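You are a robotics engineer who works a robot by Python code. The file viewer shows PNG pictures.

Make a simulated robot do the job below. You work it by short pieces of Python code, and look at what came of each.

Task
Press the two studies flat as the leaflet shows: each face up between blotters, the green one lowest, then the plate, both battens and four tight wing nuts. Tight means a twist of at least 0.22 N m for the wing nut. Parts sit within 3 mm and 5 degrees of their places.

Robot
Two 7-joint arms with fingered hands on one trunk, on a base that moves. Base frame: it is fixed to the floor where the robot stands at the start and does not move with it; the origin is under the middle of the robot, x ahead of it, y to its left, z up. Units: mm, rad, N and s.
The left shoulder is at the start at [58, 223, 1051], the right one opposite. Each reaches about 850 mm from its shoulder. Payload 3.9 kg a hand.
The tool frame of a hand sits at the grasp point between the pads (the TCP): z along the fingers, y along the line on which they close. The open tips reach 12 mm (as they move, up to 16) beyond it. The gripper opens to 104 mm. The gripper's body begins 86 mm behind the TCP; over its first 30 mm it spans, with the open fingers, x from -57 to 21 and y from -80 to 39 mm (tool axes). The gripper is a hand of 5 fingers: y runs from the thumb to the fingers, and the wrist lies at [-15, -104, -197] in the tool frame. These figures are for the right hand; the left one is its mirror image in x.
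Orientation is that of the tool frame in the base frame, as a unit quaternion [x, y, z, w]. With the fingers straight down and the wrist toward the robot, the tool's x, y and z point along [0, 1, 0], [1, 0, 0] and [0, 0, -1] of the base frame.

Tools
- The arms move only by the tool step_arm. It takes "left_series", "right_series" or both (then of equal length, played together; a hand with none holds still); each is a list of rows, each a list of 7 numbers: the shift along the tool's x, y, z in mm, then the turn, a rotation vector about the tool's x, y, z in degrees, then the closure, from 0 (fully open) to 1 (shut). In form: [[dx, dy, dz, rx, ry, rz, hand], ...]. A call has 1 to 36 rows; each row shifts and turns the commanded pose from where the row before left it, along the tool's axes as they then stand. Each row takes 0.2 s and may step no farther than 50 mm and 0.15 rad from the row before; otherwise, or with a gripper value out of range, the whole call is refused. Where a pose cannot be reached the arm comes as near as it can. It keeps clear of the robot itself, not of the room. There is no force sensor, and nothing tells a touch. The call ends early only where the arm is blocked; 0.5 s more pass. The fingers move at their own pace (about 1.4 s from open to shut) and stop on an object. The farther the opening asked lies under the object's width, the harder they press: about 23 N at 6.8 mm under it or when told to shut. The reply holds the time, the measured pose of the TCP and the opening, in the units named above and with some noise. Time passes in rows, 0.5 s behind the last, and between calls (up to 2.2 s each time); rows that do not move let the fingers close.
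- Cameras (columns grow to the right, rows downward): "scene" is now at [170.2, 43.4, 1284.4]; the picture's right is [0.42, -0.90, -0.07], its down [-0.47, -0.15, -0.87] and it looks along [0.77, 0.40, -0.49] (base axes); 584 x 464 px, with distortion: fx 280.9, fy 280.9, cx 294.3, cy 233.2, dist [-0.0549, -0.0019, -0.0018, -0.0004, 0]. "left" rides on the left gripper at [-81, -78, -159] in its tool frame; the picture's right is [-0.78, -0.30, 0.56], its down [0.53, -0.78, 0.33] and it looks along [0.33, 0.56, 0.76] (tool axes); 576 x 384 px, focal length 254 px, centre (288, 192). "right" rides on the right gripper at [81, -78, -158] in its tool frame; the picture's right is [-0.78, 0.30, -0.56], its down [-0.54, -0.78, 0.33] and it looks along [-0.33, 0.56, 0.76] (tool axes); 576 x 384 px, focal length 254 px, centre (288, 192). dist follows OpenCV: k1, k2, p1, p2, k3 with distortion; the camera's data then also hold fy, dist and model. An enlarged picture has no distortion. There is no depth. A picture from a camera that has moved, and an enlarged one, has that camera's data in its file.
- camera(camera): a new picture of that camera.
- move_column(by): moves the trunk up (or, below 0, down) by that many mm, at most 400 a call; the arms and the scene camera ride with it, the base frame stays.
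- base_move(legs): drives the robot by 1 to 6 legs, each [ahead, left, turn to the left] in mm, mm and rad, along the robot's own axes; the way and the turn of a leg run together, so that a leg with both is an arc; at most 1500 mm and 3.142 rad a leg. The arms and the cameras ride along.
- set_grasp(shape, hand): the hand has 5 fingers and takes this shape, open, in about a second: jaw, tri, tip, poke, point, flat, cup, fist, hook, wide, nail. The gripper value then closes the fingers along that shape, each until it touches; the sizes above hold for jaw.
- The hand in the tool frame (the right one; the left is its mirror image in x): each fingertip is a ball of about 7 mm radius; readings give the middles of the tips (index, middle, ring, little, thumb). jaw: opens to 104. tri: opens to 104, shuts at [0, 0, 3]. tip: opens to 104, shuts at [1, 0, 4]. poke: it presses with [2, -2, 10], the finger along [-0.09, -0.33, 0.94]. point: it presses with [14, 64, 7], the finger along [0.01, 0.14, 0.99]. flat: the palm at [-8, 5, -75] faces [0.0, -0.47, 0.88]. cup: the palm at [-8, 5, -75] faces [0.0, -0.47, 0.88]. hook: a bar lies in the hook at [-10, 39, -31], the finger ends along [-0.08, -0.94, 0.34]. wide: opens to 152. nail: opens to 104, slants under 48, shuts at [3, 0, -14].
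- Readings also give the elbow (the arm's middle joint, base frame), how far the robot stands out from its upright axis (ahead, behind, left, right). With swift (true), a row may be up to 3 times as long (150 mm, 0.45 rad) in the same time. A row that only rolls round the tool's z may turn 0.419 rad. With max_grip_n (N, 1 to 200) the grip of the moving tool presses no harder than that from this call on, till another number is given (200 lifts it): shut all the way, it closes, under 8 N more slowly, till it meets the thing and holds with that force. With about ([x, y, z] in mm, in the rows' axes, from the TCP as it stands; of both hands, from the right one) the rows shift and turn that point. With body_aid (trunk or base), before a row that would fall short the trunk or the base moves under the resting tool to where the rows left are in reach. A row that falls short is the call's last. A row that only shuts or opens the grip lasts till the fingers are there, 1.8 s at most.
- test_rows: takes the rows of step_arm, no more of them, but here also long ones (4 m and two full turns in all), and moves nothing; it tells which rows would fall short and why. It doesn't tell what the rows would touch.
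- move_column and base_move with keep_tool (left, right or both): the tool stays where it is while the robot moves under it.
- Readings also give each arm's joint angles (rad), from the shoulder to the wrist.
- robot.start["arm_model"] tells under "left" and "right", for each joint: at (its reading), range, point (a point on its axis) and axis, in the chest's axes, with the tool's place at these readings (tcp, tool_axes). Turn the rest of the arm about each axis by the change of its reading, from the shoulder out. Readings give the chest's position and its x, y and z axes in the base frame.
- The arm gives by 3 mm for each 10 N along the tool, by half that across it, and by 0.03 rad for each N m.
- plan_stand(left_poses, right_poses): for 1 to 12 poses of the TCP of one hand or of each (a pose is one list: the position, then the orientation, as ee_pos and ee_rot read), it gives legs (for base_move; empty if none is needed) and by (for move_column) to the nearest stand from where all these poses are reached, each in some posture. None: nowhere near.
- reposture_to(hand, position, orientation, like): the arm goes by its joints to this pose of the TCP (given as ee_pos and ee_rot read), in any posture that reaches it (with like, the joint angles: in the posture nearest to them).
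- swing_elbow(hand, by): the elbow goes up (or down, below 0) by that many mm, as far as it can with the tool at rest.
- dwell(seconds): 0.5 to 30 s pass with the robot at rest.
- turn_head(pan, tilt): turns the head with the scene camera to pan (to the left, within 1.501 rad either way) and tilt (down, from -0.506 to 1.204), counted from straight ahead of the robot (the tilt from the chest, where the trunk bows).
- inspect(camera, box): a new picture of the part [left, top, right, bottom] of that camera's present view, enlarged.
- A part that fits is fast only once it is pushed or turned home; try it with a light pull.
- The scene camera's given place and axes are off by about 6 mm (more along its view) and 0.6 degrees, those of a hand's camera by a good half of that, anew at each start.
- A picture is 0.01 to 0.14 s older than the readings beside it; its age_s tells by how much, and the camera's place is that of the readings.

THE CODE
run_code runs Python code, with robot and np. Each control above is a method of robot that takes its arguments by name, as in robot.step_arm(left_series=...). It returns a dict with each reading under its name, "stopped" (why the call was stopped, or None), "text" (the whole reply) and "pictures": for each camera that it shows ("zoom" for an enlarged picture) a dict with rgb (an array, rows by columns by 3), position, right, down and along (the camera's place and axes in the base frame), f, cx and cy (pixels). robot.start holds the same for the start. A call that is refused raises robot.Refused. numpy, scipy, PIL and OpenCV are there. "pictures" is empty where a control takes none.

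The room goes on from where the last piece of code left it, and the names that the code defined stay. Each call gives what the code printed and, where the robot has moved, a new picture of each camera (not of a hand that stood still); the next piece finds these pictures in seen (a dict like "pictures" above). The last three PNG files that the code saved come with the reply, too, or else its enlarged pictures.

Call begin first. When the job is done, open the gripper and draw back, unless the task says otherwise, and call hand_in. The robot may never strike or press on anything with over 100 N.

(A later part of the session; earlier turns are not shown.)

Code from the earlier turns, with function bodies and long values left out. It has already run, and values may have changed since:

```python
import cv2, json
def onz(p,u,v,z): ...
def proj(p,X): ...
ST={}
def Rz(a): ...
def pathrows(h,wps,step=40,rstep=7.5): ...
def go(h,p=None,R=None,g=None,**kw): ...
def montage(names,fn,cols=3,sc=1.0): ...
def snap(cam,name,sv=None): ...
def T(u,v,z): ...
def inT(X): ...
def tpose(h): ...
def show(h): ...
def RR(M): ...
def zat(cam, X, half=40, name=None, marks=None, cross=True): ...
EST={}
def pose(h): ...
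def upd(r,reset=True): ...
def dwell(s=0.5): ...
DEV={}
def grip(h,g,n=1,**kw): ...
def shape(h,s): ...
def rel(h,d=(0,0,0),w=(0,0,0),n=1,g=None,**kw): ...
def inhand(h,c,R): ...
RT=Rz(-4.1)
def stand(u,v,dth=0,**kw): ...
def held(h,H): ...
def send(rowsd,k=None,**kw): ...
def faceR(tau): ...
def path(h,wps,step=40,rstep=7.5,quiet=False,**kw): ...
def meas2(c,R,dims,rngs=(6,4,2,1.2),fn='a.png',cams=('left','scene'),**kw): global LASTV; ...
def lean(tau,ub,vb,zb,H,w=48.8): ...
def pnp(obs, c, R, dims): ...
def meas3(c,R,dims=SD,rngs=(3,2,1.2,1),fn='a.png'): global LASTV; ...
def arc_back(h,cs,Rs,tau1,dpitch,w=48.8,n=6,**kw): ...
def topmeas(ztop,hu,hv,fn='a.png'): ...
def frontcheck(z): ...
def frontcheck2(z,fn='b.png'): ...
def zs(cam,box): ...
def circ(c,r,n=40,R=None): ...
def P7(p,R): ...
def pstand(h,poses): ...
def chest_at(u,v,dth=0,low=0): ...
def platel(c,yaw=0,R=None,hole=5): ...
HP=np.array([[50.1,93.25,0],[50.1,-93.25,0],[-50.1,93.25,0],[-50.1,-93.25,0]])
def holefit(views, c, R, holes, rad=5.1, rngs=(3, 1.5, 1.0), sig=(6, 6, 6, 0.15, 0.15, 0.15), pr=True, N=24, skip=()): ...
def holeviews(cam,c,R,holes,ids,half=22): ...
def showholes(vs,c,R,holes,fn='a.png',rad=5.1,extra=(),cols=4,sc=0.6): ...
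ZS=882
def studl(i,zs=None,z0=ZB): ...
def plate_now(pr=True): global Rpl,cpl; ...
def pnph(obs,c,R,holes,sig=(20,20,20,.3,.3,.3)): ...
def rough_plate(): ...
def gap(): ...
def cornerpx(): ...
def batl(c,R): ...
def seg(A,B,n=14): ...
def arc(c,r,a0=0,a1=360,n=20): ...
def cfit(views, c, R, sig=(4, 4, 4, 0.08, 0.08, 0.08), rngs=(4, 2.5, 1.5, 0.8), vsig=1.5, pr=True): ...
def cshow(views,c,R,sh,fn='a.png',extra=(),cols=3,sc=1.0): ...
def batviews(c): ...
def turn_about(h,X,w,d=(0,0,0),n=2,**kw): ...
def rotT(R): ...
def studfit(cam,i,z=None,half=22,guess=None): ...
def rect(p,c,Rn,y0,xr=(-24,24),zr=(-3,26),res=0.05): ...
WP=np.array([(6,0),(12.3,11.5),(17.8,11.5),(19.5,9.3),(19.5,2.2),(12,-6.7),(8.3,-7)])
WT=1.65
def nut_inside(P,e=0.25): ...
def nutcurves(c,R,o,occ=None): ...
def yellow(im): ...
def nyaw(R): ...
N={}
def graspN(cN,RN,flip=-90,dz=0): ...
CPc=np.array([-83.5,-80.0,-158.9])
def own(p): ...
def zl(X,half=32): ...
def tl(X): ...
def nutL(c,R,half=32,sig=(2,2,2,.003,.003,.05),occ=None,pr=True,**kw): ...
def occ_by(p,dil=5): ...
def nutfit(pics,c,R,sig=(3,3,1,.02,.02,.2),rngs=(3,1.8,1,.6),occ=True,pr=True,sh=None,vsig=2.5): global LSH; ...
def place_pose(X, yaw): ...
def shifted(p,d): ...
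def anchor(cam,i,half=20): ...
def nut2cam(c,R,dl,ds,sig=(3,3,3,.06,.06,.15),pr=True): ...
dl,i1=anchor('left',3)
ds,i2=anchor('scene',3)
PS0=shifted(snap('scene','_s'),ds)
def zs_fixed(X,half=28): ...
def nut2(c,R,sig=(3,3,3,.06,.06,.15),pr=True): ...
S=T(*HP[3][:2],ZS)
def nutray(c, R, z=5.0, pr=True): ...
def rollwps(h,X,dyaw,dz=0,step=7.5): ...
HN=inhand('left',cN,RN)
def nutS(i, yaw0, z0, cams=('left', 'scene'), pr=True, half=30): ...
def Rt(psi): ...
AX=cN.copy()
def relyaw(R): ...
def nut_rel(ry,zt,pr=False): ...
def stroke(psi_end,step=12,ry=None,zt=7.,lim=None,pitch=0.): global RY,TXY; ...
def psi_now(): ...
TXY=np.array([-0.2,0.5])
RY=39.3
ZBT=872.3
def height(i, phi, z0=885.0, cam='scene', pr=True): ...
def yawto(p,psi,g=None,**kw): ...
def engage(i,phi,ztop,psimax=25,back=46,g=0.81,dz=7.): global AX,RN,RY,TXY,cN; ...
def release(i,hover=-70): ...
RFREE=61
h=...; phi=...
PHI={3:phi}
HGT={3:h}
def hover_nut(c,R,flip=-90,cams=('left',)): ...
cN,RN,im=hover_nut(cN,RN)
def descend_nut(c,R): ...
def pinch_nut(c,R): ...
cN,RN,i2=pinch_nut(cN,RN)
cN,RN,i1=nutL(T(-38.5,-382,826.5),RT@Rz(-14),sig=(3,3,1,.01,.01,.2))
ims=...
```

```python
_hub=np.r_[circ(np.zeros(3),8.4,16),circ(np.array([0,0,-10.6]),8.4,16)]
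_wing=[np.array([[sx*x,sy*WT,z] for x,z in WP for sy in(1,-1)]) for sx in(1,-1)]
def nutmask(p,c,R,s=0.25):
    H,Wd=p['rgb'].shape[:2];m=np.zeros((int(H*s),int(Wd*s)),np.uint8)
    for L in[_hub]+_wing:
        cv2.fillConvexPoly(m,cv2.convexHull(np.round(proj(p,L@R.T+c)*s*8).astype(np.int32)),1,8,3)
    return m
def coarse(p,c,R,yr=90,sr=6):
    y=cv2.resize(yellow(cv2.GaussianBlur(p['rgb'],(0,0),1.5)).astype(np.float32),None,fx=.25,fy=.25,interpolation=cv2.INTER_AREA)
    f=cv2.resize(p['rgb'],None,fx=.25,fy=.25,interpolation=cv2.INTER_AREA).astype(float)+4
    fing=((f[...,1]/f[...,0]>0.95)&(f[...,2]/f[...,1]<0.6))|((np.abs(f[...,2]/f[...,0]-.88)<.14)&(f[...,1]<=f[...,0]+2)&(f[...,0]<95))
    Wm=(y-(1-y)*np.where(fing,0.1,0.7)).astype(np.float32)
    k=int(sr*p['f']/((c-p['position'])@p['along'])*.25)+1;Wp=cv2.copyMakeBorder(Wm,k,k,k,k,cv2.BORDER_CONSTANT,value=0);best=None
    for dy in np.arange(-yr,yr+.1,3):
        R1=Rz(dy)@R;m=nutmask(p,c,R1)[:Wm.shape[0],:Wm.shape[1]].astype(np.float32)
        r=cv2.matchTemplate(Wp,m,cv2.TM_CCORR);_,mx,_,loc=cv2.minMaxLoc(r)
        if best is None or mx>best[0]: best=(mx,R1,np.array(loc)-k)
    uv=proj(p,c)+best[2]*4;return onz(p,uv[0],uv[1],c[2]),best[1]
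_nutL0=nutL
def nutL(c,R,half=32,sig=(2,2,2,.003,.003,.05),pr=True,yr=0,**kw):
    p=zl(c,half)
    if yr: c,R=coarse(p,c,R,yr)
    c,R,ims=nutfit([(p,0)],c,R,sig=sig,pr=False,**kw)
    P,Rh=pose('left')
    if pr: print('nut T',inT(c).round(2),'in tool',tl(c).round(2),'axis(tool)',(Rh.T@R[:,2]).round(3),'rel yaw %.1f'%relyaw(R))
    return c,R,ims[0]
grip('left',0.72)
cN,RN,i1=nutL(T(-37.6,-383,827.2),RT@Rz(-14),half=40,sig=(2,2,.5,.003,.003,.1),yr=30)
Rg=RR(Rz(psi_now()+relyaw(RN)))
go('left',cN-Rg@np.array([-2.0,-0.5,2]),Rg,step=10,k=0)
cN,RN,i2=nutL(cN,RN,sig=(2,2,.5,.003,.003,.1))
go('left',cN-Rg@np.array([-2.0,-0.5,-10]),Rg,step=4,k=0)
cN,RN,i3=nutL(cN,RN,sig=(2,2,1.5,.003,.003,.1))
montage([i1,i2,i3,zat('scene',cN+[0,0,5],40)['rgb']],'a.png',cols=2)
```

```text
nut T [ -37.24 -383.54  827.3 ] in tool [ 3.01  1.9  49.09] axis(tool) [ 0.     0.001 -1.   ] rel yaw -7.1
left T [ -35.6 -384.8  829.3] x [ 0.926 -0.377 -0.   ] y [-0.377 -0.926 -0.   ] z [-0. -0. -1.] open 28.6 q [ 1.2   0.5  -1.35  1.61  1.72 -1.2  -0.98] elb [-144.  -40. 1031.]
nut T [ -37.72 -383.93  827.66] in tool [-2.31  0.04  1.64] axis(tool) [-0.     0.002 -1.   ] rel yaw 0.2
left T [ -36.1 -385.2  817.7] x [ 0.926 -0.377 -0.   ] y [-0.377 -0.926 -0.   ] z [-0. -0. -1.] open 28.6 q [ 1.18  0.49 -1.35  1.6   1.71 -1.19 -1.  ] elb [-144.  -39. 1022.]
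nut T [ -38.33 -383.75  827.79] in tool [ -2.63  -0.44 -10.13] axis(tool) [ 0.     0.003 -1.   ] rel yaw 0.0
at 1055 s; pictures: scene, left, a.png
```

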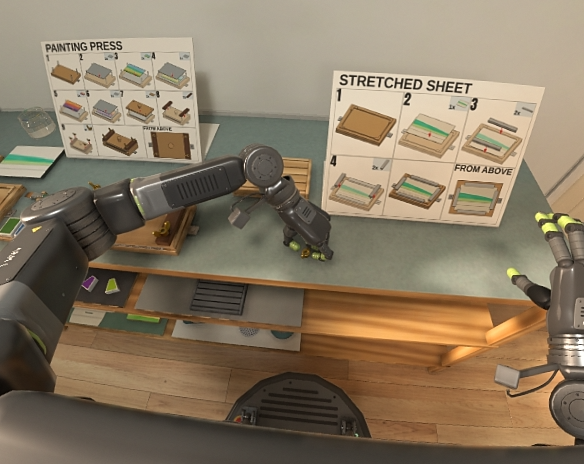

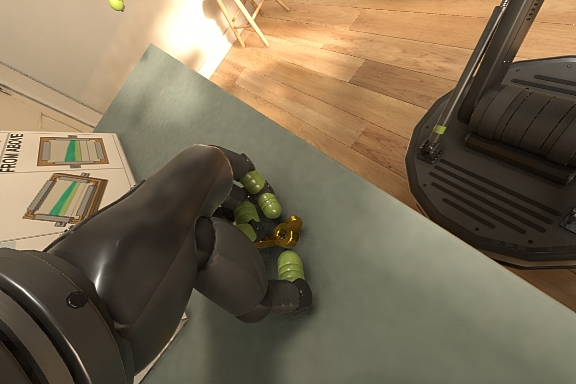

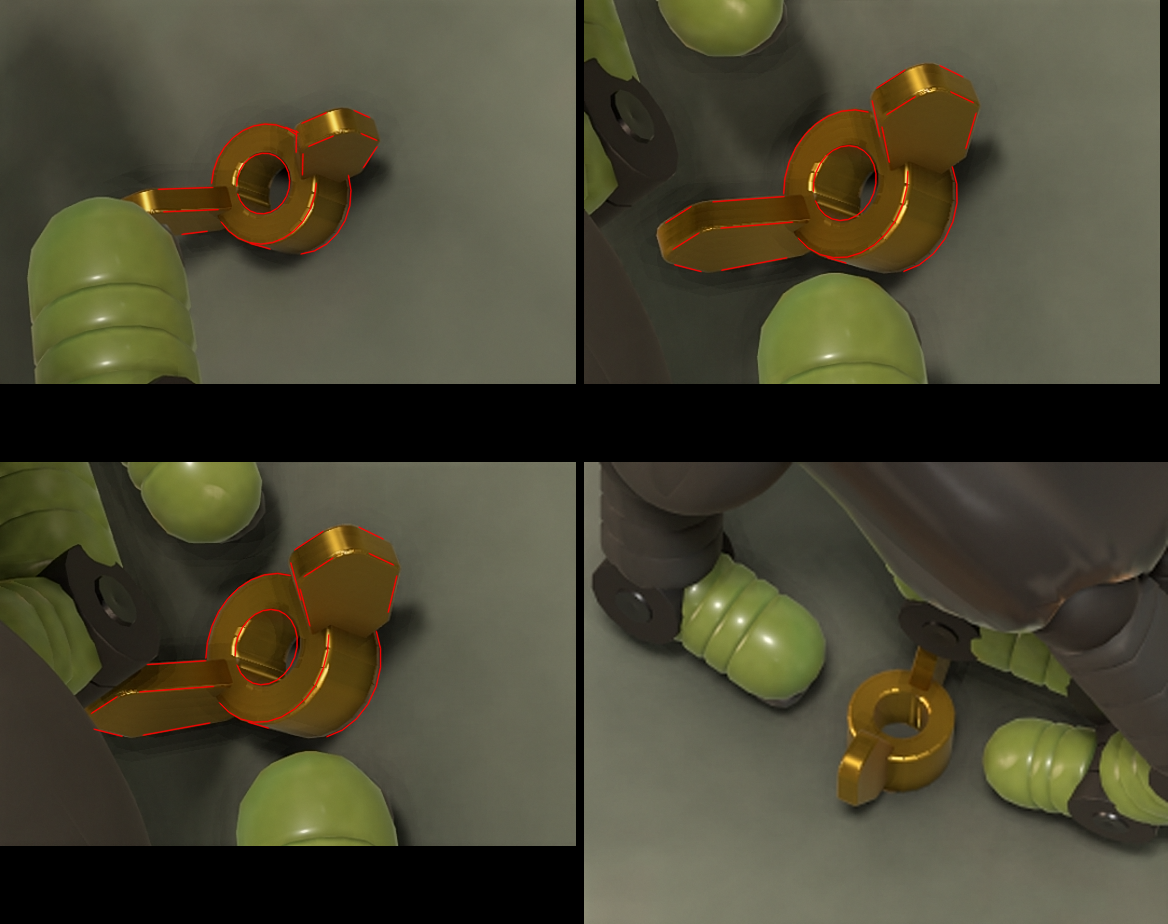

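```python
z0=cN[2]
for k in range(8):
    rel('left',(0,0,-1.0),k=0);cN,RN,im=nutL(cN,RN,sig=(1,1,2,.003,.003,.05))
    if z0-cN[2]>1.3: break
lag=z0-cN[2];print(lag,DEV['left'][0],np.array(ST['left_fingertips'])[[0,4]].tolist())
rel('left',(0,0,max(lag-0.7,0.1)),k=0)
cN,RN,i1=nutL(cN+[0,0,lag-.7],RN)
montage([i1,zat('scene',cN+[0,0,5],40)['rgb']],'a.png',cols=2)
```

```text
nut T [ -36.55 -383.81  828.94] in tool [ -0.96  -1.06 -12.27] axis(tool) [ 0.001  0.002 -1.   ] rel yaw 2.8
nut T [ -35.89 -383.77  827.91] in tool [ -0.36  -1.35 -12.25] axis(tool) [ 0.003  0.001 -1.   ] rel yaw 3.4
nut T [ -35.14 -384.43  827.84] in tool [  0.58  -1.01 -13.18] axis(tool) [ 0.003 -0.    -1.   ] rel yaw 3.6
nut T [ -34.66 -384.7   827.06] in tool [  1.13  -0.94 -13.4 ] axis(tool) [ 0.004 -0.001 -1.   ] rel yaw 4.3
nut T [ -34.48 -384.89  827.4 ] in tool [  1.36  -0.84 -14.74] axis(tool) [ 0.004 -0.002 -1.   ] rel yaw 5.3
nut T [ -33.82 -385.17  826.68] in tool [  2.08  -0.83 -15.02] axis(tool) [ 0.006 -0.002 -1.   ] rel yaw 7.9
nut T [ -33.65 -384.95  825.92] in tool [  2.15  -1.1  -15.25] axis(tool) [ 0.007 -0.003 -1.   ] rel yaw 8.3
1.8775787248749793 [-0.73  -1.198  2.338] [[-2.1, 21.8, -14.0], [-2.6, -22.6, -14.9]]
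nut T [ -34.04 -385.12  826.07] in tool [  1.86  -0.79 -14.23] axis(tool) [ 0.007 -0.003 -1.   ] rel yaw 8.1
at 1059 s; pictures: scene, left, a.png
```

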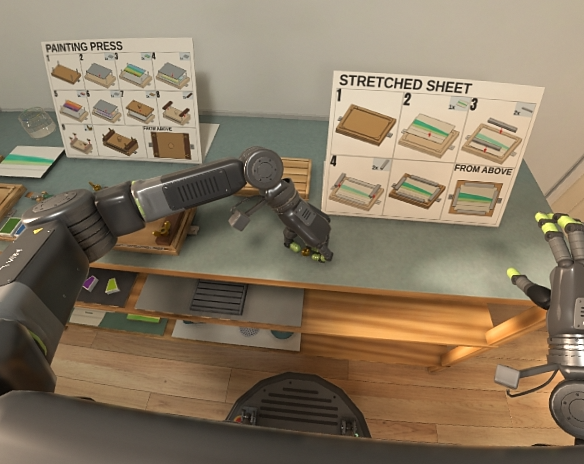

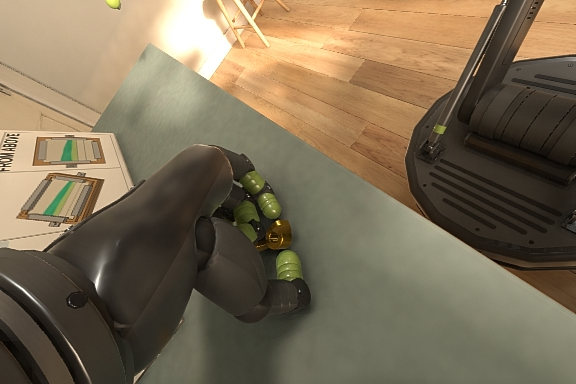

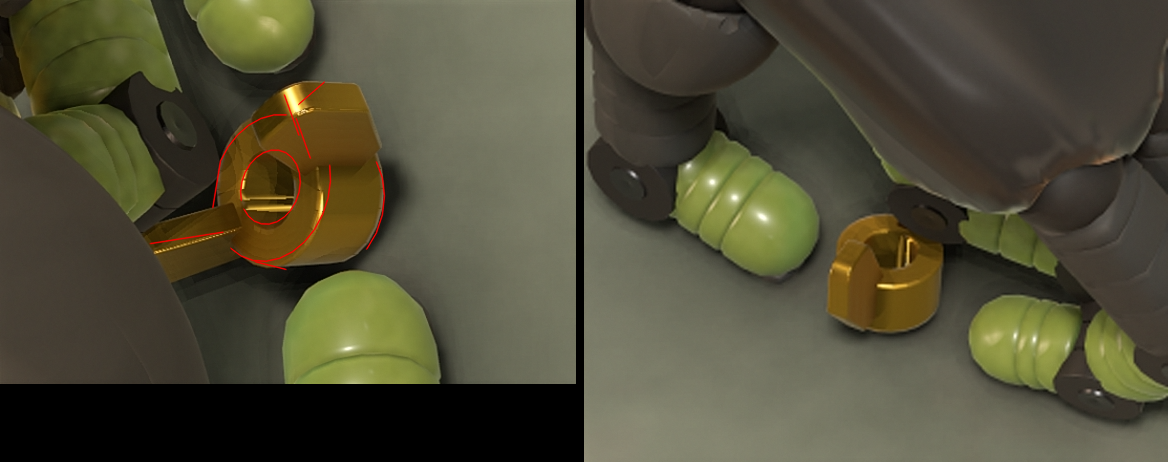

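```python
rel('left',(0,0,8),n=8,k=0);rel('left',(0,0,50),n=3,k=0)
shape('left','tri');grip('left',0.69)
cN,RN,i1=nutL(T(-37.6,-383.8,827.4),RT@Rz(-22),half=40,sig=(2,2,.5,.01,.01,.1),yr=30)
montage([i1,zat('scene',cN+[0,0,5],40)['rgb']],'a.png',cols=2)
```

```text
nut T [ -38.49 -384.61  827.47] in tool [-2.46  0.42 42.37] axis(tool) [-0.001  0.004 -1.   ] rel yaw 0.2
at 1065 s; pictures: scene, left, a.png
```

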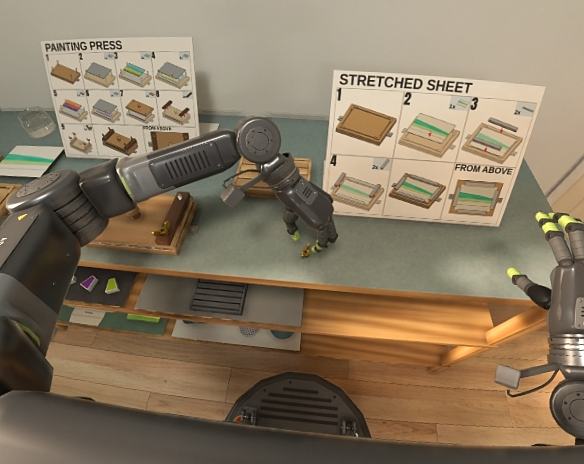

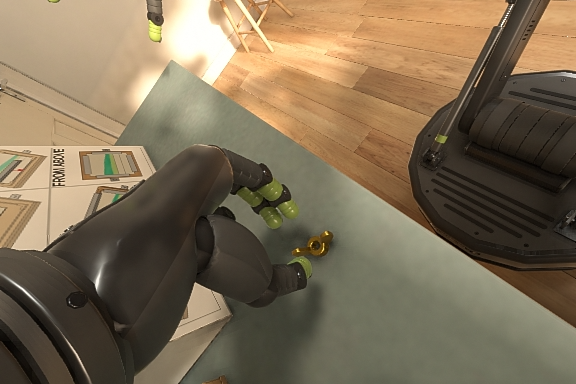

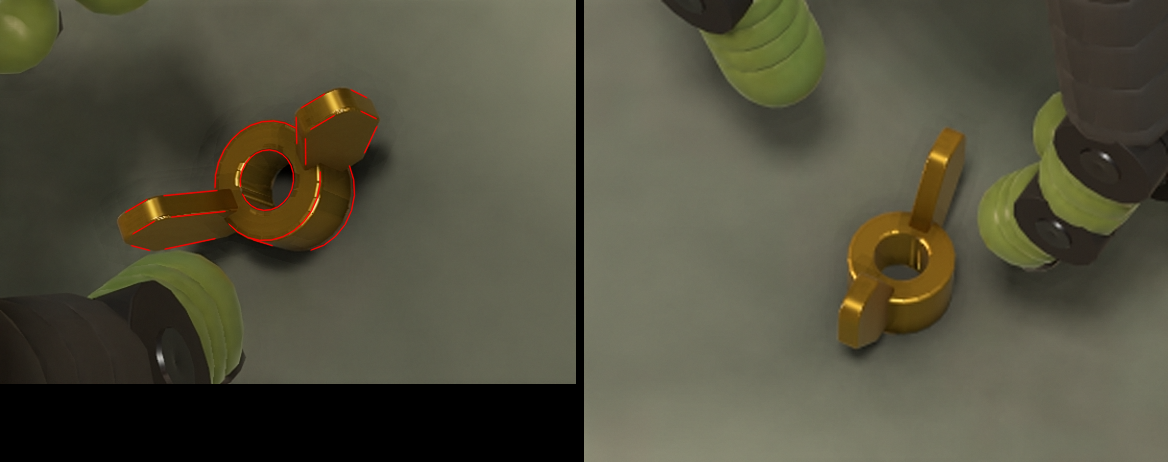

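```python
def descend_nut(c,R,tgt=(0.9,2.0)):
    Rg=RR(Rz(psi_now()+relyaw(R)))
    go('left',c-Rg@np.array([*tgt,16]),Rg,step=10,k=0,quiet=True)
    c,R,im=nutL(c,R,sig=(2,2,.5,.003,.003,.05))
    go('left',c-Rg@np.array([*tgt,6]),Rg,0.78,step=4,k=0,quiet=True)
    c,R,im=nutL(c,R,sig=(2,2,.5,.003,.003,.05));z0=c[2]
    t=tl(c);rel('left',RT.T@Rg@np.array([t[0]-tgt[0],t[1]-tgt[1],1.0]),k=0)
    c,R,im=nutL(c,R,sig=(1,1,1,.003,.003,.05))
    for k in range(6):
        if tl(c)[2]<1.5 or z0-c[2]>1.3: break
        rel('left',(0,0,-0.9),k=0);c,R,im=nutL(c,R,sig=(.3,.3,2,.003,.003,.05))
    lag=z0-c[2];print('lag %.1f'%lag,tpose('left')[0].round(1),DEV['left'][0].round(1))
    if lag>0.9: rel('left',(0,0,lag-0.6),k=0);c,R,im=nutL(c+[0,0,lag-.6],R,sig=(.5,.5,2,.003,.003,.05))
    return c,R,im
def pinch_nut(c,R,F=6):
    grip('left',1.0,max_grip_n=F);dwell(0.5)
    c,R,im=nutL(c,R,sig=(3,3,1,.1,.1,.2))
    rel('left',(0,0,16),n=3,k=0);print(ST['left_opening'],np.array(ST['left_fingertips'])[[0,1,4]].tolist())
    return nutL(c+[0,0,16],R,sig=(3,3,1,.1,.1,.2))
cN,RN,i1=descend_nut(cN,RN);s1=zat('scene',cN,35)['rgb']
cN,RN,i2=pinch_nut(cN,RN)
montage([i1,i2,s1,zat('scene',cN,35)['rgb']],'a.png',cols=2)
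```

```text
nut T [ -37.62 -383.46  827.52] in tool [ 1.27  0.6  15.95] axis(tool) [-0.001  0.004 -1.   ] rel yaw 0.2
nut T [ -37.38 -384.52  827.44] in tool [1.52 2.89 6.08] axis(tool) [-0.     0.005 -1.   ] rel yaw 0.4
nut T [ -36.72 -384.68  828.1 ] in tool [1.57 1.91 4.42] axis(tool) [ 0.     0.005 -1.   ] rel yaw 0.5
nut T [ -36.68 -384.6   827.23] in tool [1.58 1.81 4.39] axis(tool) [ 0.001  0.006 -1.   ] rel yaw 0.4
nut T [ -36.53 -384.48  827.01] in tool [1.67 1.64 3.71] axis(tool) [ 0.001  0.006 -1.   ] rel yaw 0.4
nut T [ -36.04 -384.14  826.02] in tool [1.99 1.15 3.8 ] axis(tool) [ 0.001  0.006 -1.   ] rel yaw 0.4
lag 1.4 [ -37.5 -382.3  829.8] [-1.5 -0.7  1.7]
nut T [ -36.72 -384.27  826.47] in tool [1.42 1.52 4.17] axis(tool) [ 0.002  0.006 -1.   ] rel yaw 0.4
nut T [ -36.48 -383.97  826.69] in tool [1.53 1.16 3.95] axis(tool) [ 0.026  0.029 -0.999] rel yaw 5.4
6.9 [[-9.3, 10.7, 4.4], [9.1, 11.9, 5.1], [0.3, -13.1, 3.2]]
nut T [ -36.95 -383.64  843.04] in tool [0.96 1.03 3.6 ] axis(tool) [ 0.1    0.061 -0.993] rel yaw 5.4
at 1073 s; pictures: scene, left, a.png
```

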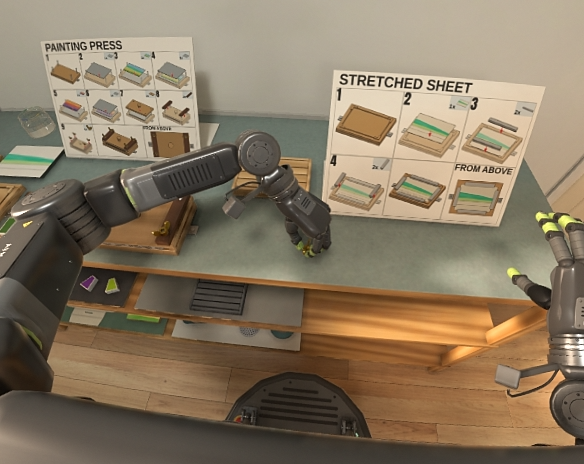

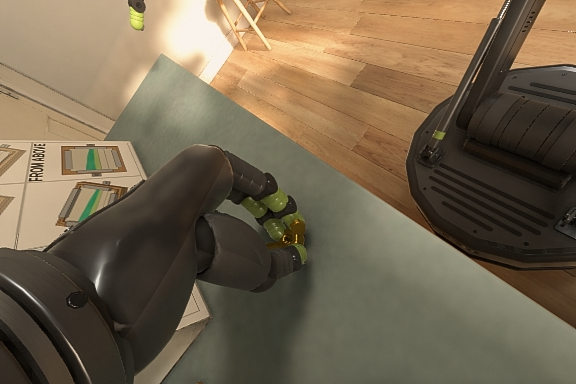

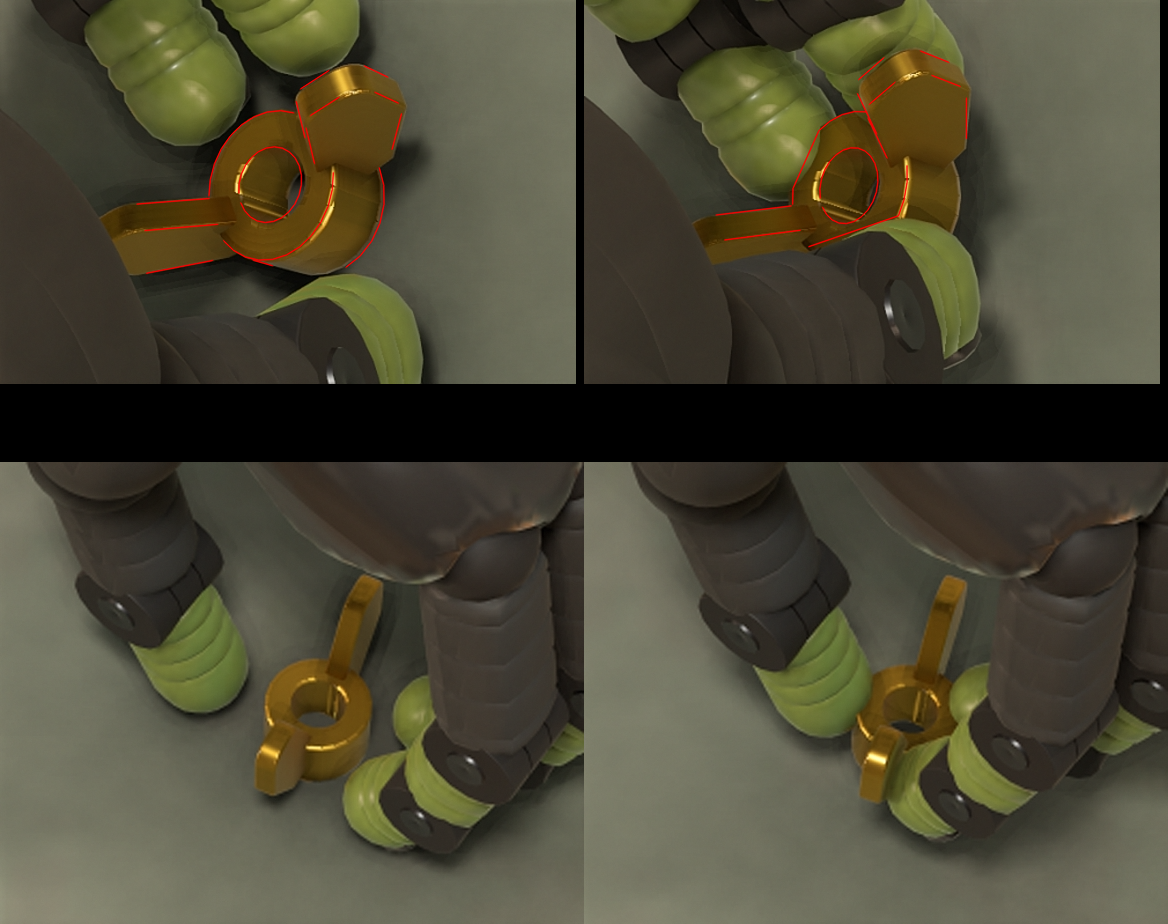

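```python
for k in range(3):
    dwell(1.5);cN,RN,i2=nutL(cN,RN,sig=(2,2,.5,.05,.05,.1));print('   ',np.array(ST['left_fingertips'])[[0,1,4]].tolist())
montage([i2,zat('scene',cN,35)['rgb']],'a.png',cols=2)
```

```text
nut T [ -36.27 -383.75  843.04] in tool [1.64 0.87 3.6 ] axis(tool) [ 0.147  0.028 -0.989] rel yaw 4.5
    [[-7.8, 9.5, 2.6], [9.1, 11.9, 5.1], [0.3, -13.1, 3.2]]
nut T [ -36.28 -383.76  843.06] in tool [1.64 0.89 3.58] axis(tool) [ 0.148  0.031 -0.988] rel yaw 4.5
    [[-7.8, 9.5, 2.6], [9.1, 11.9, 5.1], [0.3, -13.1, 3.2]]
nut T [ -36.4  -383.71  843.04] in tool [1.51 0.89 3.6 ] axis(tool) [ 0.134  0.034 -0.99 ] rel yaw 4.6
    [[-7.8, 9.5, 2.6], [8.9, 11.5, 4.4], [1.3, -13.1, 3.4]]
at 1077 s; pictures: scene, a.png
```

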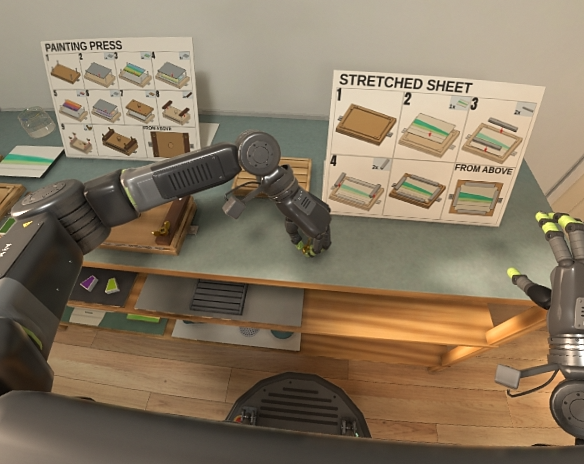

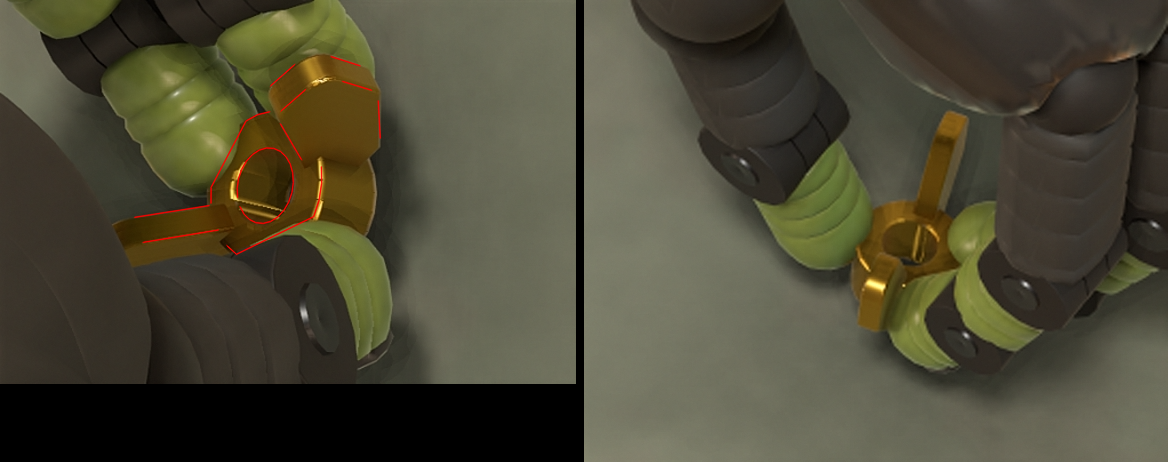

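```python
def approach(i,yaw=-60,off=22):
    global cN,RN,HN,dl,ds,PS0,S
    cN,RN=held('left',HN);cN,RN,im=nutL(cN,RN,sig=(2,2,.3,.06,.06,.1));HN=inhand('left',cN,RN)
    S=T(*HP[i][:2],ZS)
    p,Rh=place_pose(S+RT@np.array([off,0,11+5]),yaw)
    go('left',p+[0,0,25],Rh,step=20,quiet=True,k=0);go('left',p,Rh,step=8,k=0)
    cN,RN=held('left',HN);cN,RN,im=nutL(cN,RN,sig=(2,2,.3,.06,.06,.1))
    dl,i1=anchor('left',i);ds,i2=anchor('scene',i);print('dl',RT.T@dl,'ds',RT.T@ds)
    PS0=shifted(snap('scene','_s'),ds)
    cN,RN,ims=nut2(cN+dl,RN)
    montage([i1,i2]+ims,'a.png',cols=2)
HN=inhand('left',cN,RN)
go('left',T(-25,-375,900),None,step=15,quiet=True)
yawto(T(20,-330,945),-65)
stand(-412,-209,0)
upd(robot.turn_head(pan=0.25,tilt=0.8),False)
approach(1)
```

```text
base [687.7, 411.7, -0.076] chest [679.3, 415.4, 1150.2]
T stand [-415.2 -215.5    0. ]
nut T [  52.64 -145.19  940.35] in tool [1.25 0.52 3.55] axis(tool) [ 0.081 -0.012 -0.997] rel yaw 6.0
left T [ 70.5 -93.6 901.4] x [0.863 0.498 0.081] y [ 0.5   -0.866 -0.012] z [ 0.064  0.051 -0.997] open 6.5 q [ 1.31  0.83 -1.31  1.87  1.33 -1.02 -0.05] elb [-160.  237. 1077.]
nut T [ 72.38 -93.19 898.01] in tool [1.53 0.61 3.56] axis(tool) [ 0.064 -0.007 -0.998] rel yaw 5.7
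dl [-0.081 -0.542  0.   ] ds [-0.086  1.482  0.   ]
top [ 71.45 -93.47 899.35] bottom [ 71.8  -93.3  888.36] axis [-0.031 -0.016  0.999] yaw 35.7 in tool [ 1.03 -0.05  2.18] tcp [ 70.5 -93.6 901.4] DEV [-0.8  1.   2. ]
at 1085 s; pictures: scene, right, left, a.png
```

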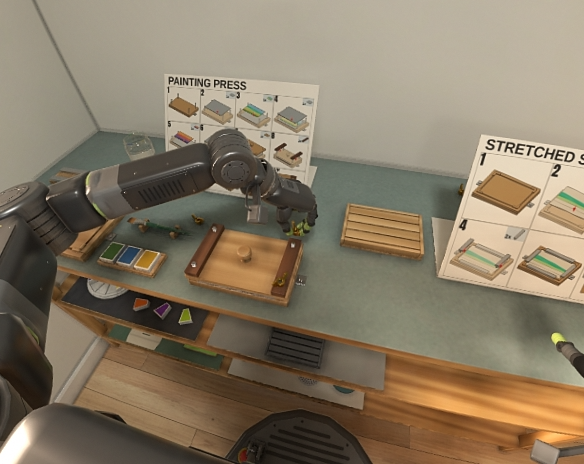

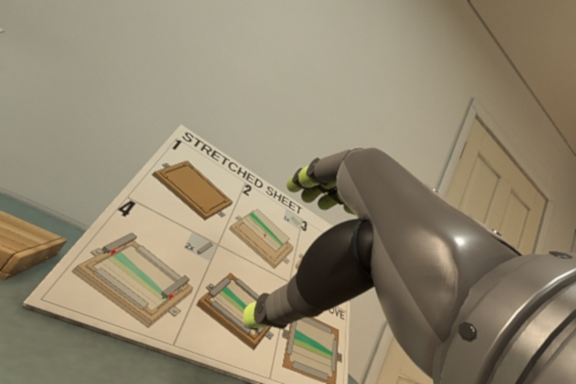

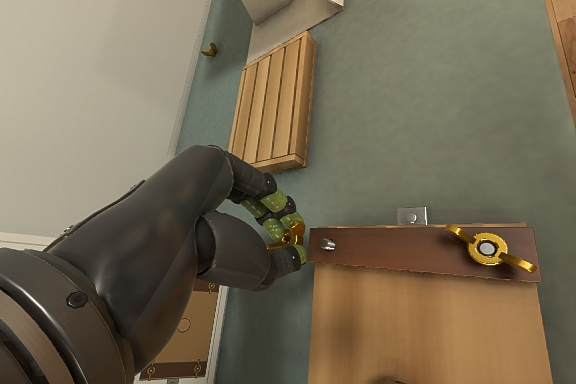

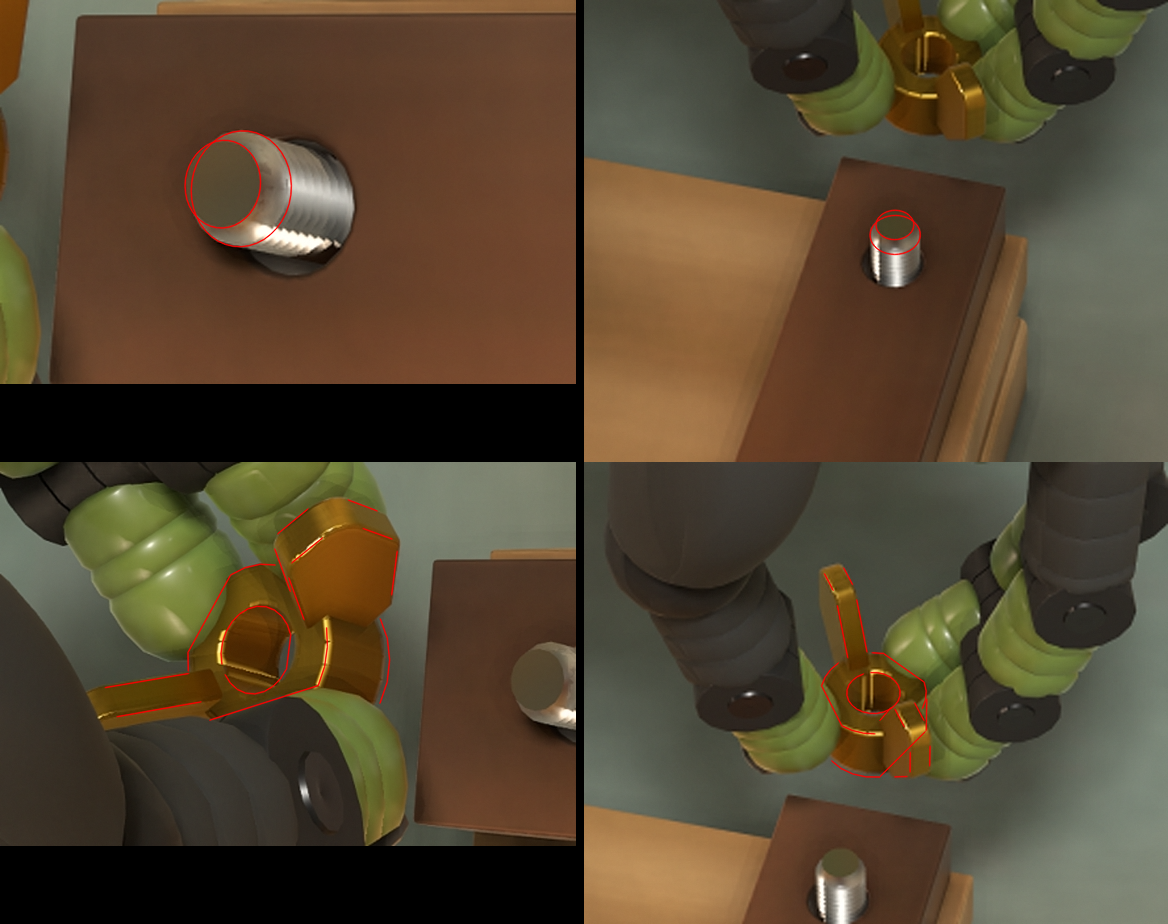

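```python
HH=10.4
def seat(i,zt=3.0,nmax=7):
    global cN,RN,HN
    P,Rh=pose('left');t=tl(cN-dl);t=CPc+(t-CPc)*((zt+t[2])/2-CPc[2])/(t[2]-CPc[2]);top=P+Rh@t+dl
    bot=top-RN[:,2]*HH;d=RT.T@(S-bot);print('move',d.round(2))
    rel('left',(d[0],d[1],d[2]+1.5),n=4,k=0);cN=top+RT@d+[0,0,1.5]
    ims=[];cN,RN,im=nut2(cN,RN,sig=(2,2,.5,.05,.05,.1));ims+=im
    d=RT.T@(S-(cN-RN[:,2]*HH));rel('left',(d[0]*.8,d[1]*.8,0),k=0);cN=cN+RT@np.array([d[0]*.8,d[1]*.8,0])
    return ims
def scene_z(c,R):
    # nut on the stud axis: height from the head camera alone
    p=zs_fixed(c);c1,R1,ims=nutfit([(p,0)],c,R,sig=(2,2,.05,.04,.04,.1),pr=False)
    o=p['position'];d=c1-o;t=((S-o)[:2]@d[:2])/(d[:2]@d[:2]);Y=o+t*d
    return Y,R1,ims[0]
ims=seat(1)
for dz in(-2.5,-1.5,-1.5,-1.5):
    rel('left',(0,0,dz),n=2,k=0);Y,R1,im=scene_z(cN+[0,0,dz*.7],RN);cN=Y;RN=R1
    print('scene top',inT(Y).round(2),'axis',(RT.T@R1[:,2]).round(3),'tcp',tpose('left')[0].round(1),DEV['left'][0].round(1));ims.append(im)
montage(ims,'a.png',cols=3)
```

```text
move [-21.99   0.11  -6.57]
top [ 48.46 -93.4  895.28] bottom [ 48.16 -93.37 884.88] axis [ 0.028 -0.002  1.   ] yaw 33.6 in tool [ 0.23 -0.54  1.13] tcp [ 48.5 -93.5 896.4] DEV [ 0.5  1.  -0.1]
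scene top [ 50.09 -93.21 891.41] axis [ 0.025 -0.014  1.   ] tcp [ 50.1 -93.4 893.9] [-0.7  1.5  0.3]
scene top [ 50.29 -93.95 889.48] axis [-0.008  0.051  0.999] tcp [ 50.1 -93.4 892.4] [-1.7 -1.1 -0.5]
scene top [ 50.22 -93.67 886.94] axis [ 0.012 -0.01   1.   ] tcp [ 50.1 -93.4 890.9] [-1.2 -0.2 -1.4]
scene top [ 50.23 -93.73 886.89] axis [ 0.001 -0.007  1.   ] tcp [ 50.1 -93.4 889.4] [-1.3 -0.2  0.3]
at 1090 s; pictures: scene, left, a.png
```

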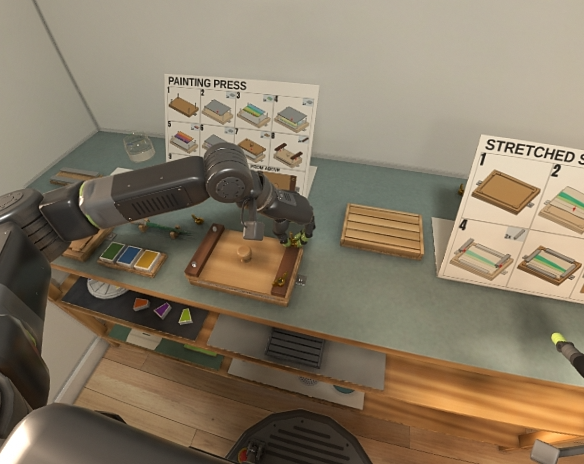

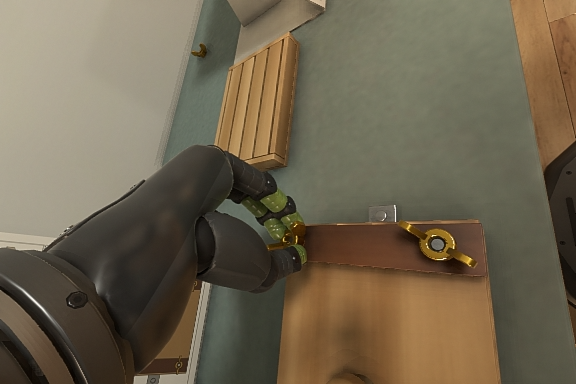

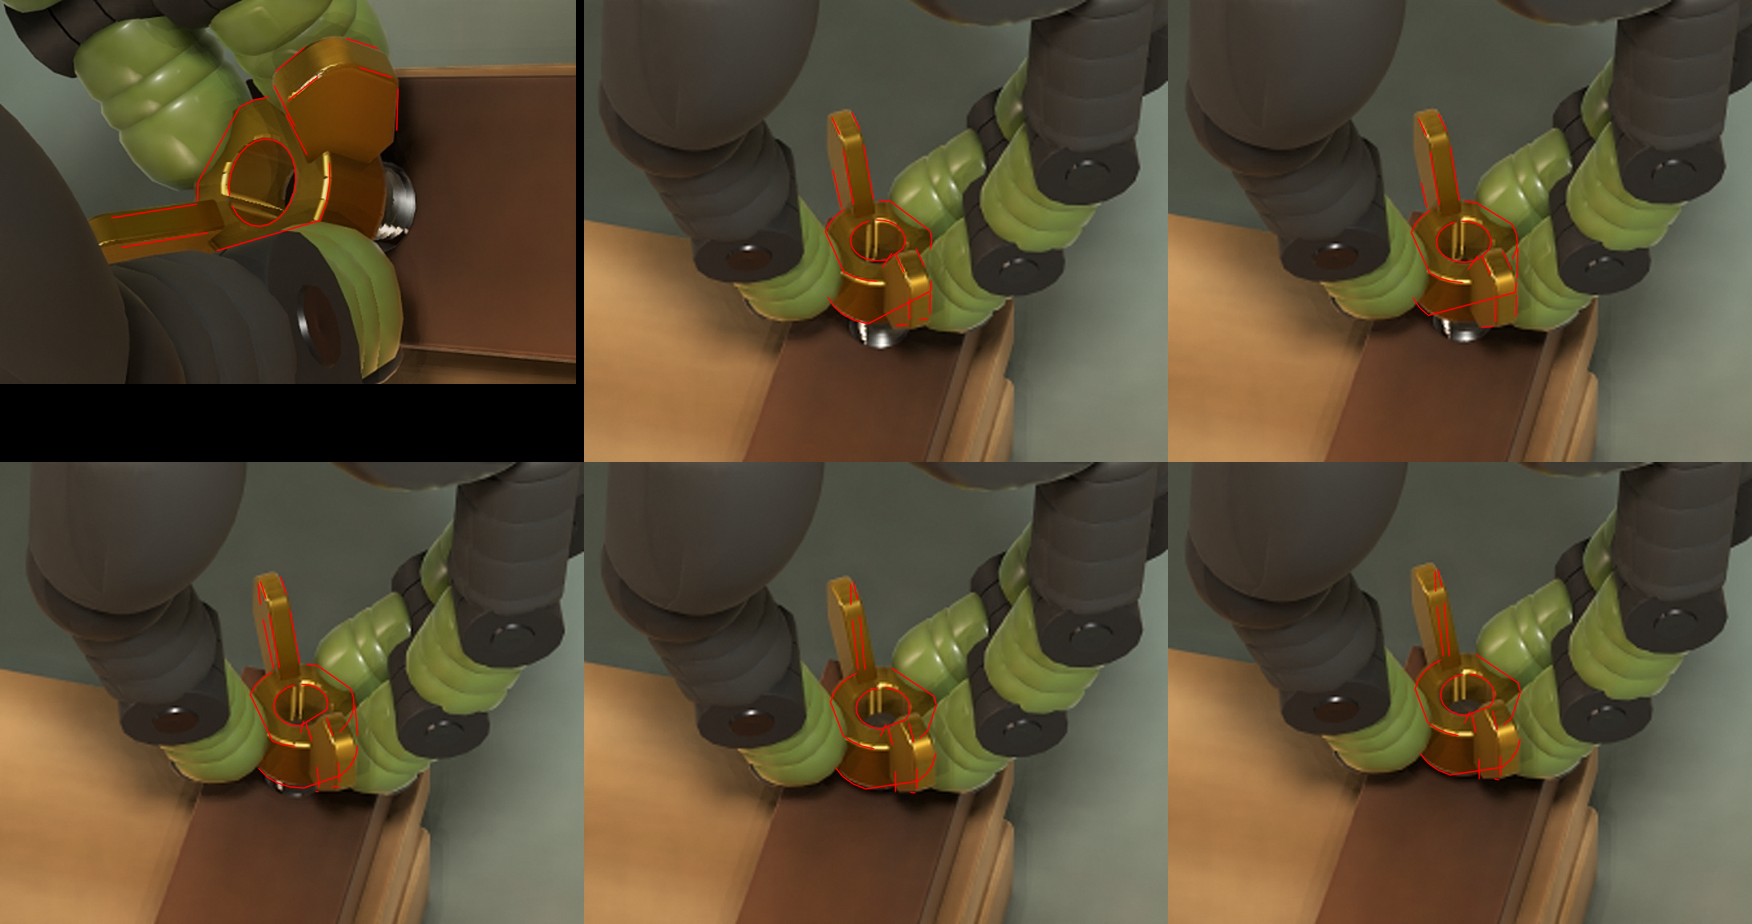

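```python
def start_thread(i,ang=-105):
    global cN,RN,AX
    P,Rh=pose('left');AX=P+Rh@np.array([0.9,0.0,2.5]);y0=nyaw(RN)
    wps=rollwps('left',AX,ang,-0.4)
    r=robot.test_rows(left_series=pathrows('left',wps,40,8)[0]);print(r['text'][:120])
    if 'every row' not in r['text']: return None
    path('left',wps,rstep=8,k=0,quiet=True);a=zl(S+[0,0,4],30)['rgb']
    grip('left',0.74,max_grip_n=200)
    rel('left',(0,0,35),n=3,k=0)
    yawto(T(*HP[i][:2],935)+RT@np.array([20,-17,0]),-70)
    X=T(*HP[i][:2],886.3);p=zl(X,32);c,R=coarse(p,X,RT@Rz(y0+ang+15),45)
    h,phi,im=height(i,nyaw(R),886.3);PHI[i]=phi;HGT[i]=h
    montage([a,p['rgb'],im],'a.png');show('left')
start_thread(1)
```

```text
every row is in reach
left fingertips at the last pose, as now bent (base frame): [[1149.0, 506.0, 885.0], [1150.0, 489.
stud 1 hub top over batten 14.80 side 0.38 yaw -55.5
left T [  70.1 -110.2  935. ] x [ 0.94   0.342 -0.   ] y [ 0.342 -0.94  -0.   ] z [ 0. -0. -1.] open 26.4 q [ 1.55  0.8  -1.5   1.76  1.71 -0.97 -0.32] elb [-139.  229. 1126.]
at 1100 s; pictures: scene, left, a.png
```

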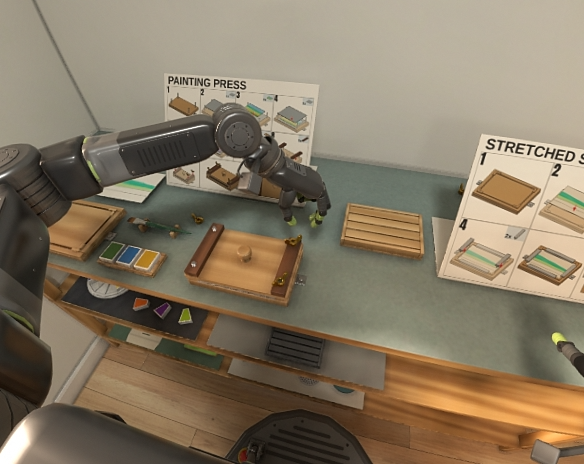

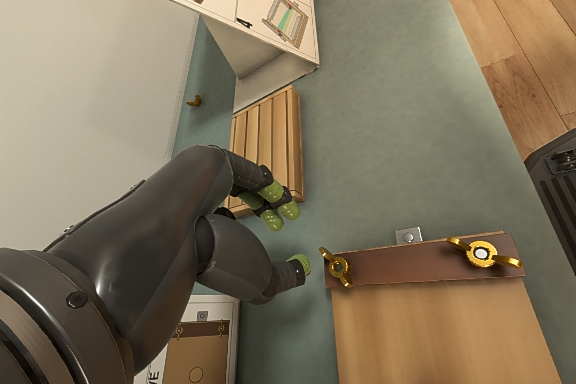

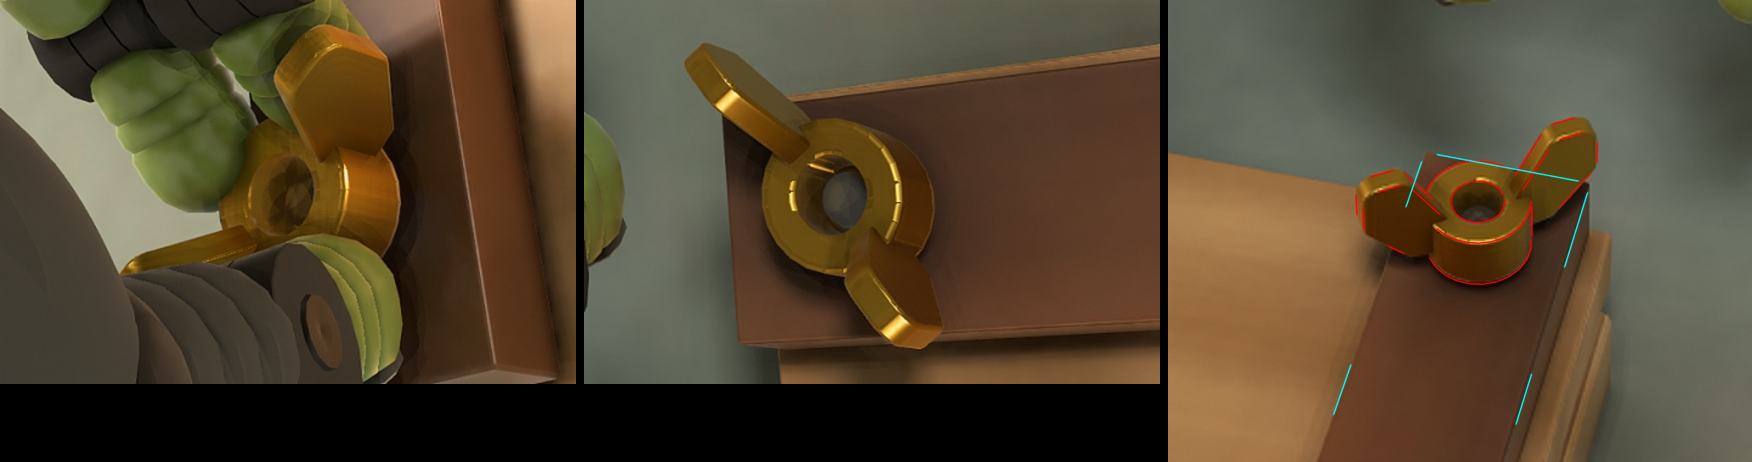

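```python
def reach_end(psi_end):
    while True:
        r=robot.test_rows(left_series=pathrows('left',rollwps('left',AX,psi_end-psi_now()-8,step=7.9),40,8)[0][:36])
        if 'every row' in r['text']: return psi_end
        psi_end+=10
def stroke(psi_end,step=12,ry=None,zt=7.,lim=None,pitch=0.,pr=True):
    global TXY,RY
    ims=[];ry=RY if ry is None else ry;out=[]
    while psi_now()>psi_end+0.5:
        d=max(-step,psi_end-psi_now())
        path('left',rollwps('left',AX,d,pitch*d/360),rstep=8,k=0,quiet=True)
        ry,t,c,R,im,p=nut_rel(min(ry-d,max(ry,RFREE)) if ry<RFREE else ry,zt);TXY=t[:2];ims.append(im)
        out.append('%.0f:%.1f(%.1f,%.1f)'%(psi_now(),ry,t[0],t[1]))
        if lim is not None and ry>lim: out.append('LIMIT');break
    if pr: print(' '.join(out))
    RY=ry;return ims
def elbow_to(z=1094):
    d=z-inT(ST['left_elbow'])[2]
    if abs(d)>25: upd(robot.swing_elbow(hand='left',by=float(d)),False)
def run_down(i,n,step=22,lim=70,hmin=12.4,psi_end=-180,psimax=25):
    ims=[]
    for rep in range(n):
        engage(i,PHI[i],ZBT+min(HGT[i],14.2)-0.3,psimax=psimax)
        st=stroke(reach_end(psi_end),step=step,lim=lim)
        phi=release(i);EST.clear();HGT[i],PHI[i],im=height(i,phi,ZBT+HGT[i]-.6);ims+=[st[-1],im]
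        elbow_to()
        if RY>lim or HGT[i]<hmin: break
    montage(ims[0::2]+ims[1::2],'a.png',cols=len(ims)//2,sc=.8)
shape('left','tip');grip('left',0.81)
run_down(1,3)
```

```text
engaged at psi -10 off [0.8 0.6 0. ] DEV [0.3 0.6 1. ]
-32:63.4(-0.6,-0.3) -54:50.0(-0.5,-1.0) -76:58.7(-0.2,-1.4) -98:60.6(-0.4,-1.7) -120:62.1(-0.5,-1.5) -142:58.1(-1.5,-2.2) -164:60.1(-1.5,-2.2) -180:60.3(-1.6,-1.8)
stud 1 hub top over batten 14.36 side 0.46 yaw -30.2
engaged at psi 16 off [ 1.6 -0.6  0. ] DEV [ 0.5 -1.5  1. ]
-6:64.7(-0.4,-1.9) -28:63.4(-0.9,-1.6) -50:62.8(-1.2,-0.7) -72:62.5(-1.3,-1.0) -94:62.7(-1.2,-1.5) -116:62.1(-2.0,-1.1) -138:60.9(-1.8,-1.3) -160:60.2(-2.5,-0.5) -180:62.3(-2.1,0.2)
stud 1 hub top over batten 13.71 side 0.42 yaw -28.1
engaged at psi 18 off [1.6 1.  0. ] DEV [ 0.3 -1.  -1.3]
-4:64.0(-0.3,0.2) -26:62.9(-0.5,-1.1) -48:61.8(-0.4,-0.3) -70:61.8(-0.3,0.0) -92:63.0(-0.6,-0.5) -114:62.3(-0.7,-0.4) -136:62.7(-1.3,0.4) -158:61.4(-0.4,-0.2) -180:64.2(-0.7,-0.2)
stud 1 hub top over batten 13.11 side 0.41 yaw -25.9
at 1162 s; pictures: scene, left, a.png
```

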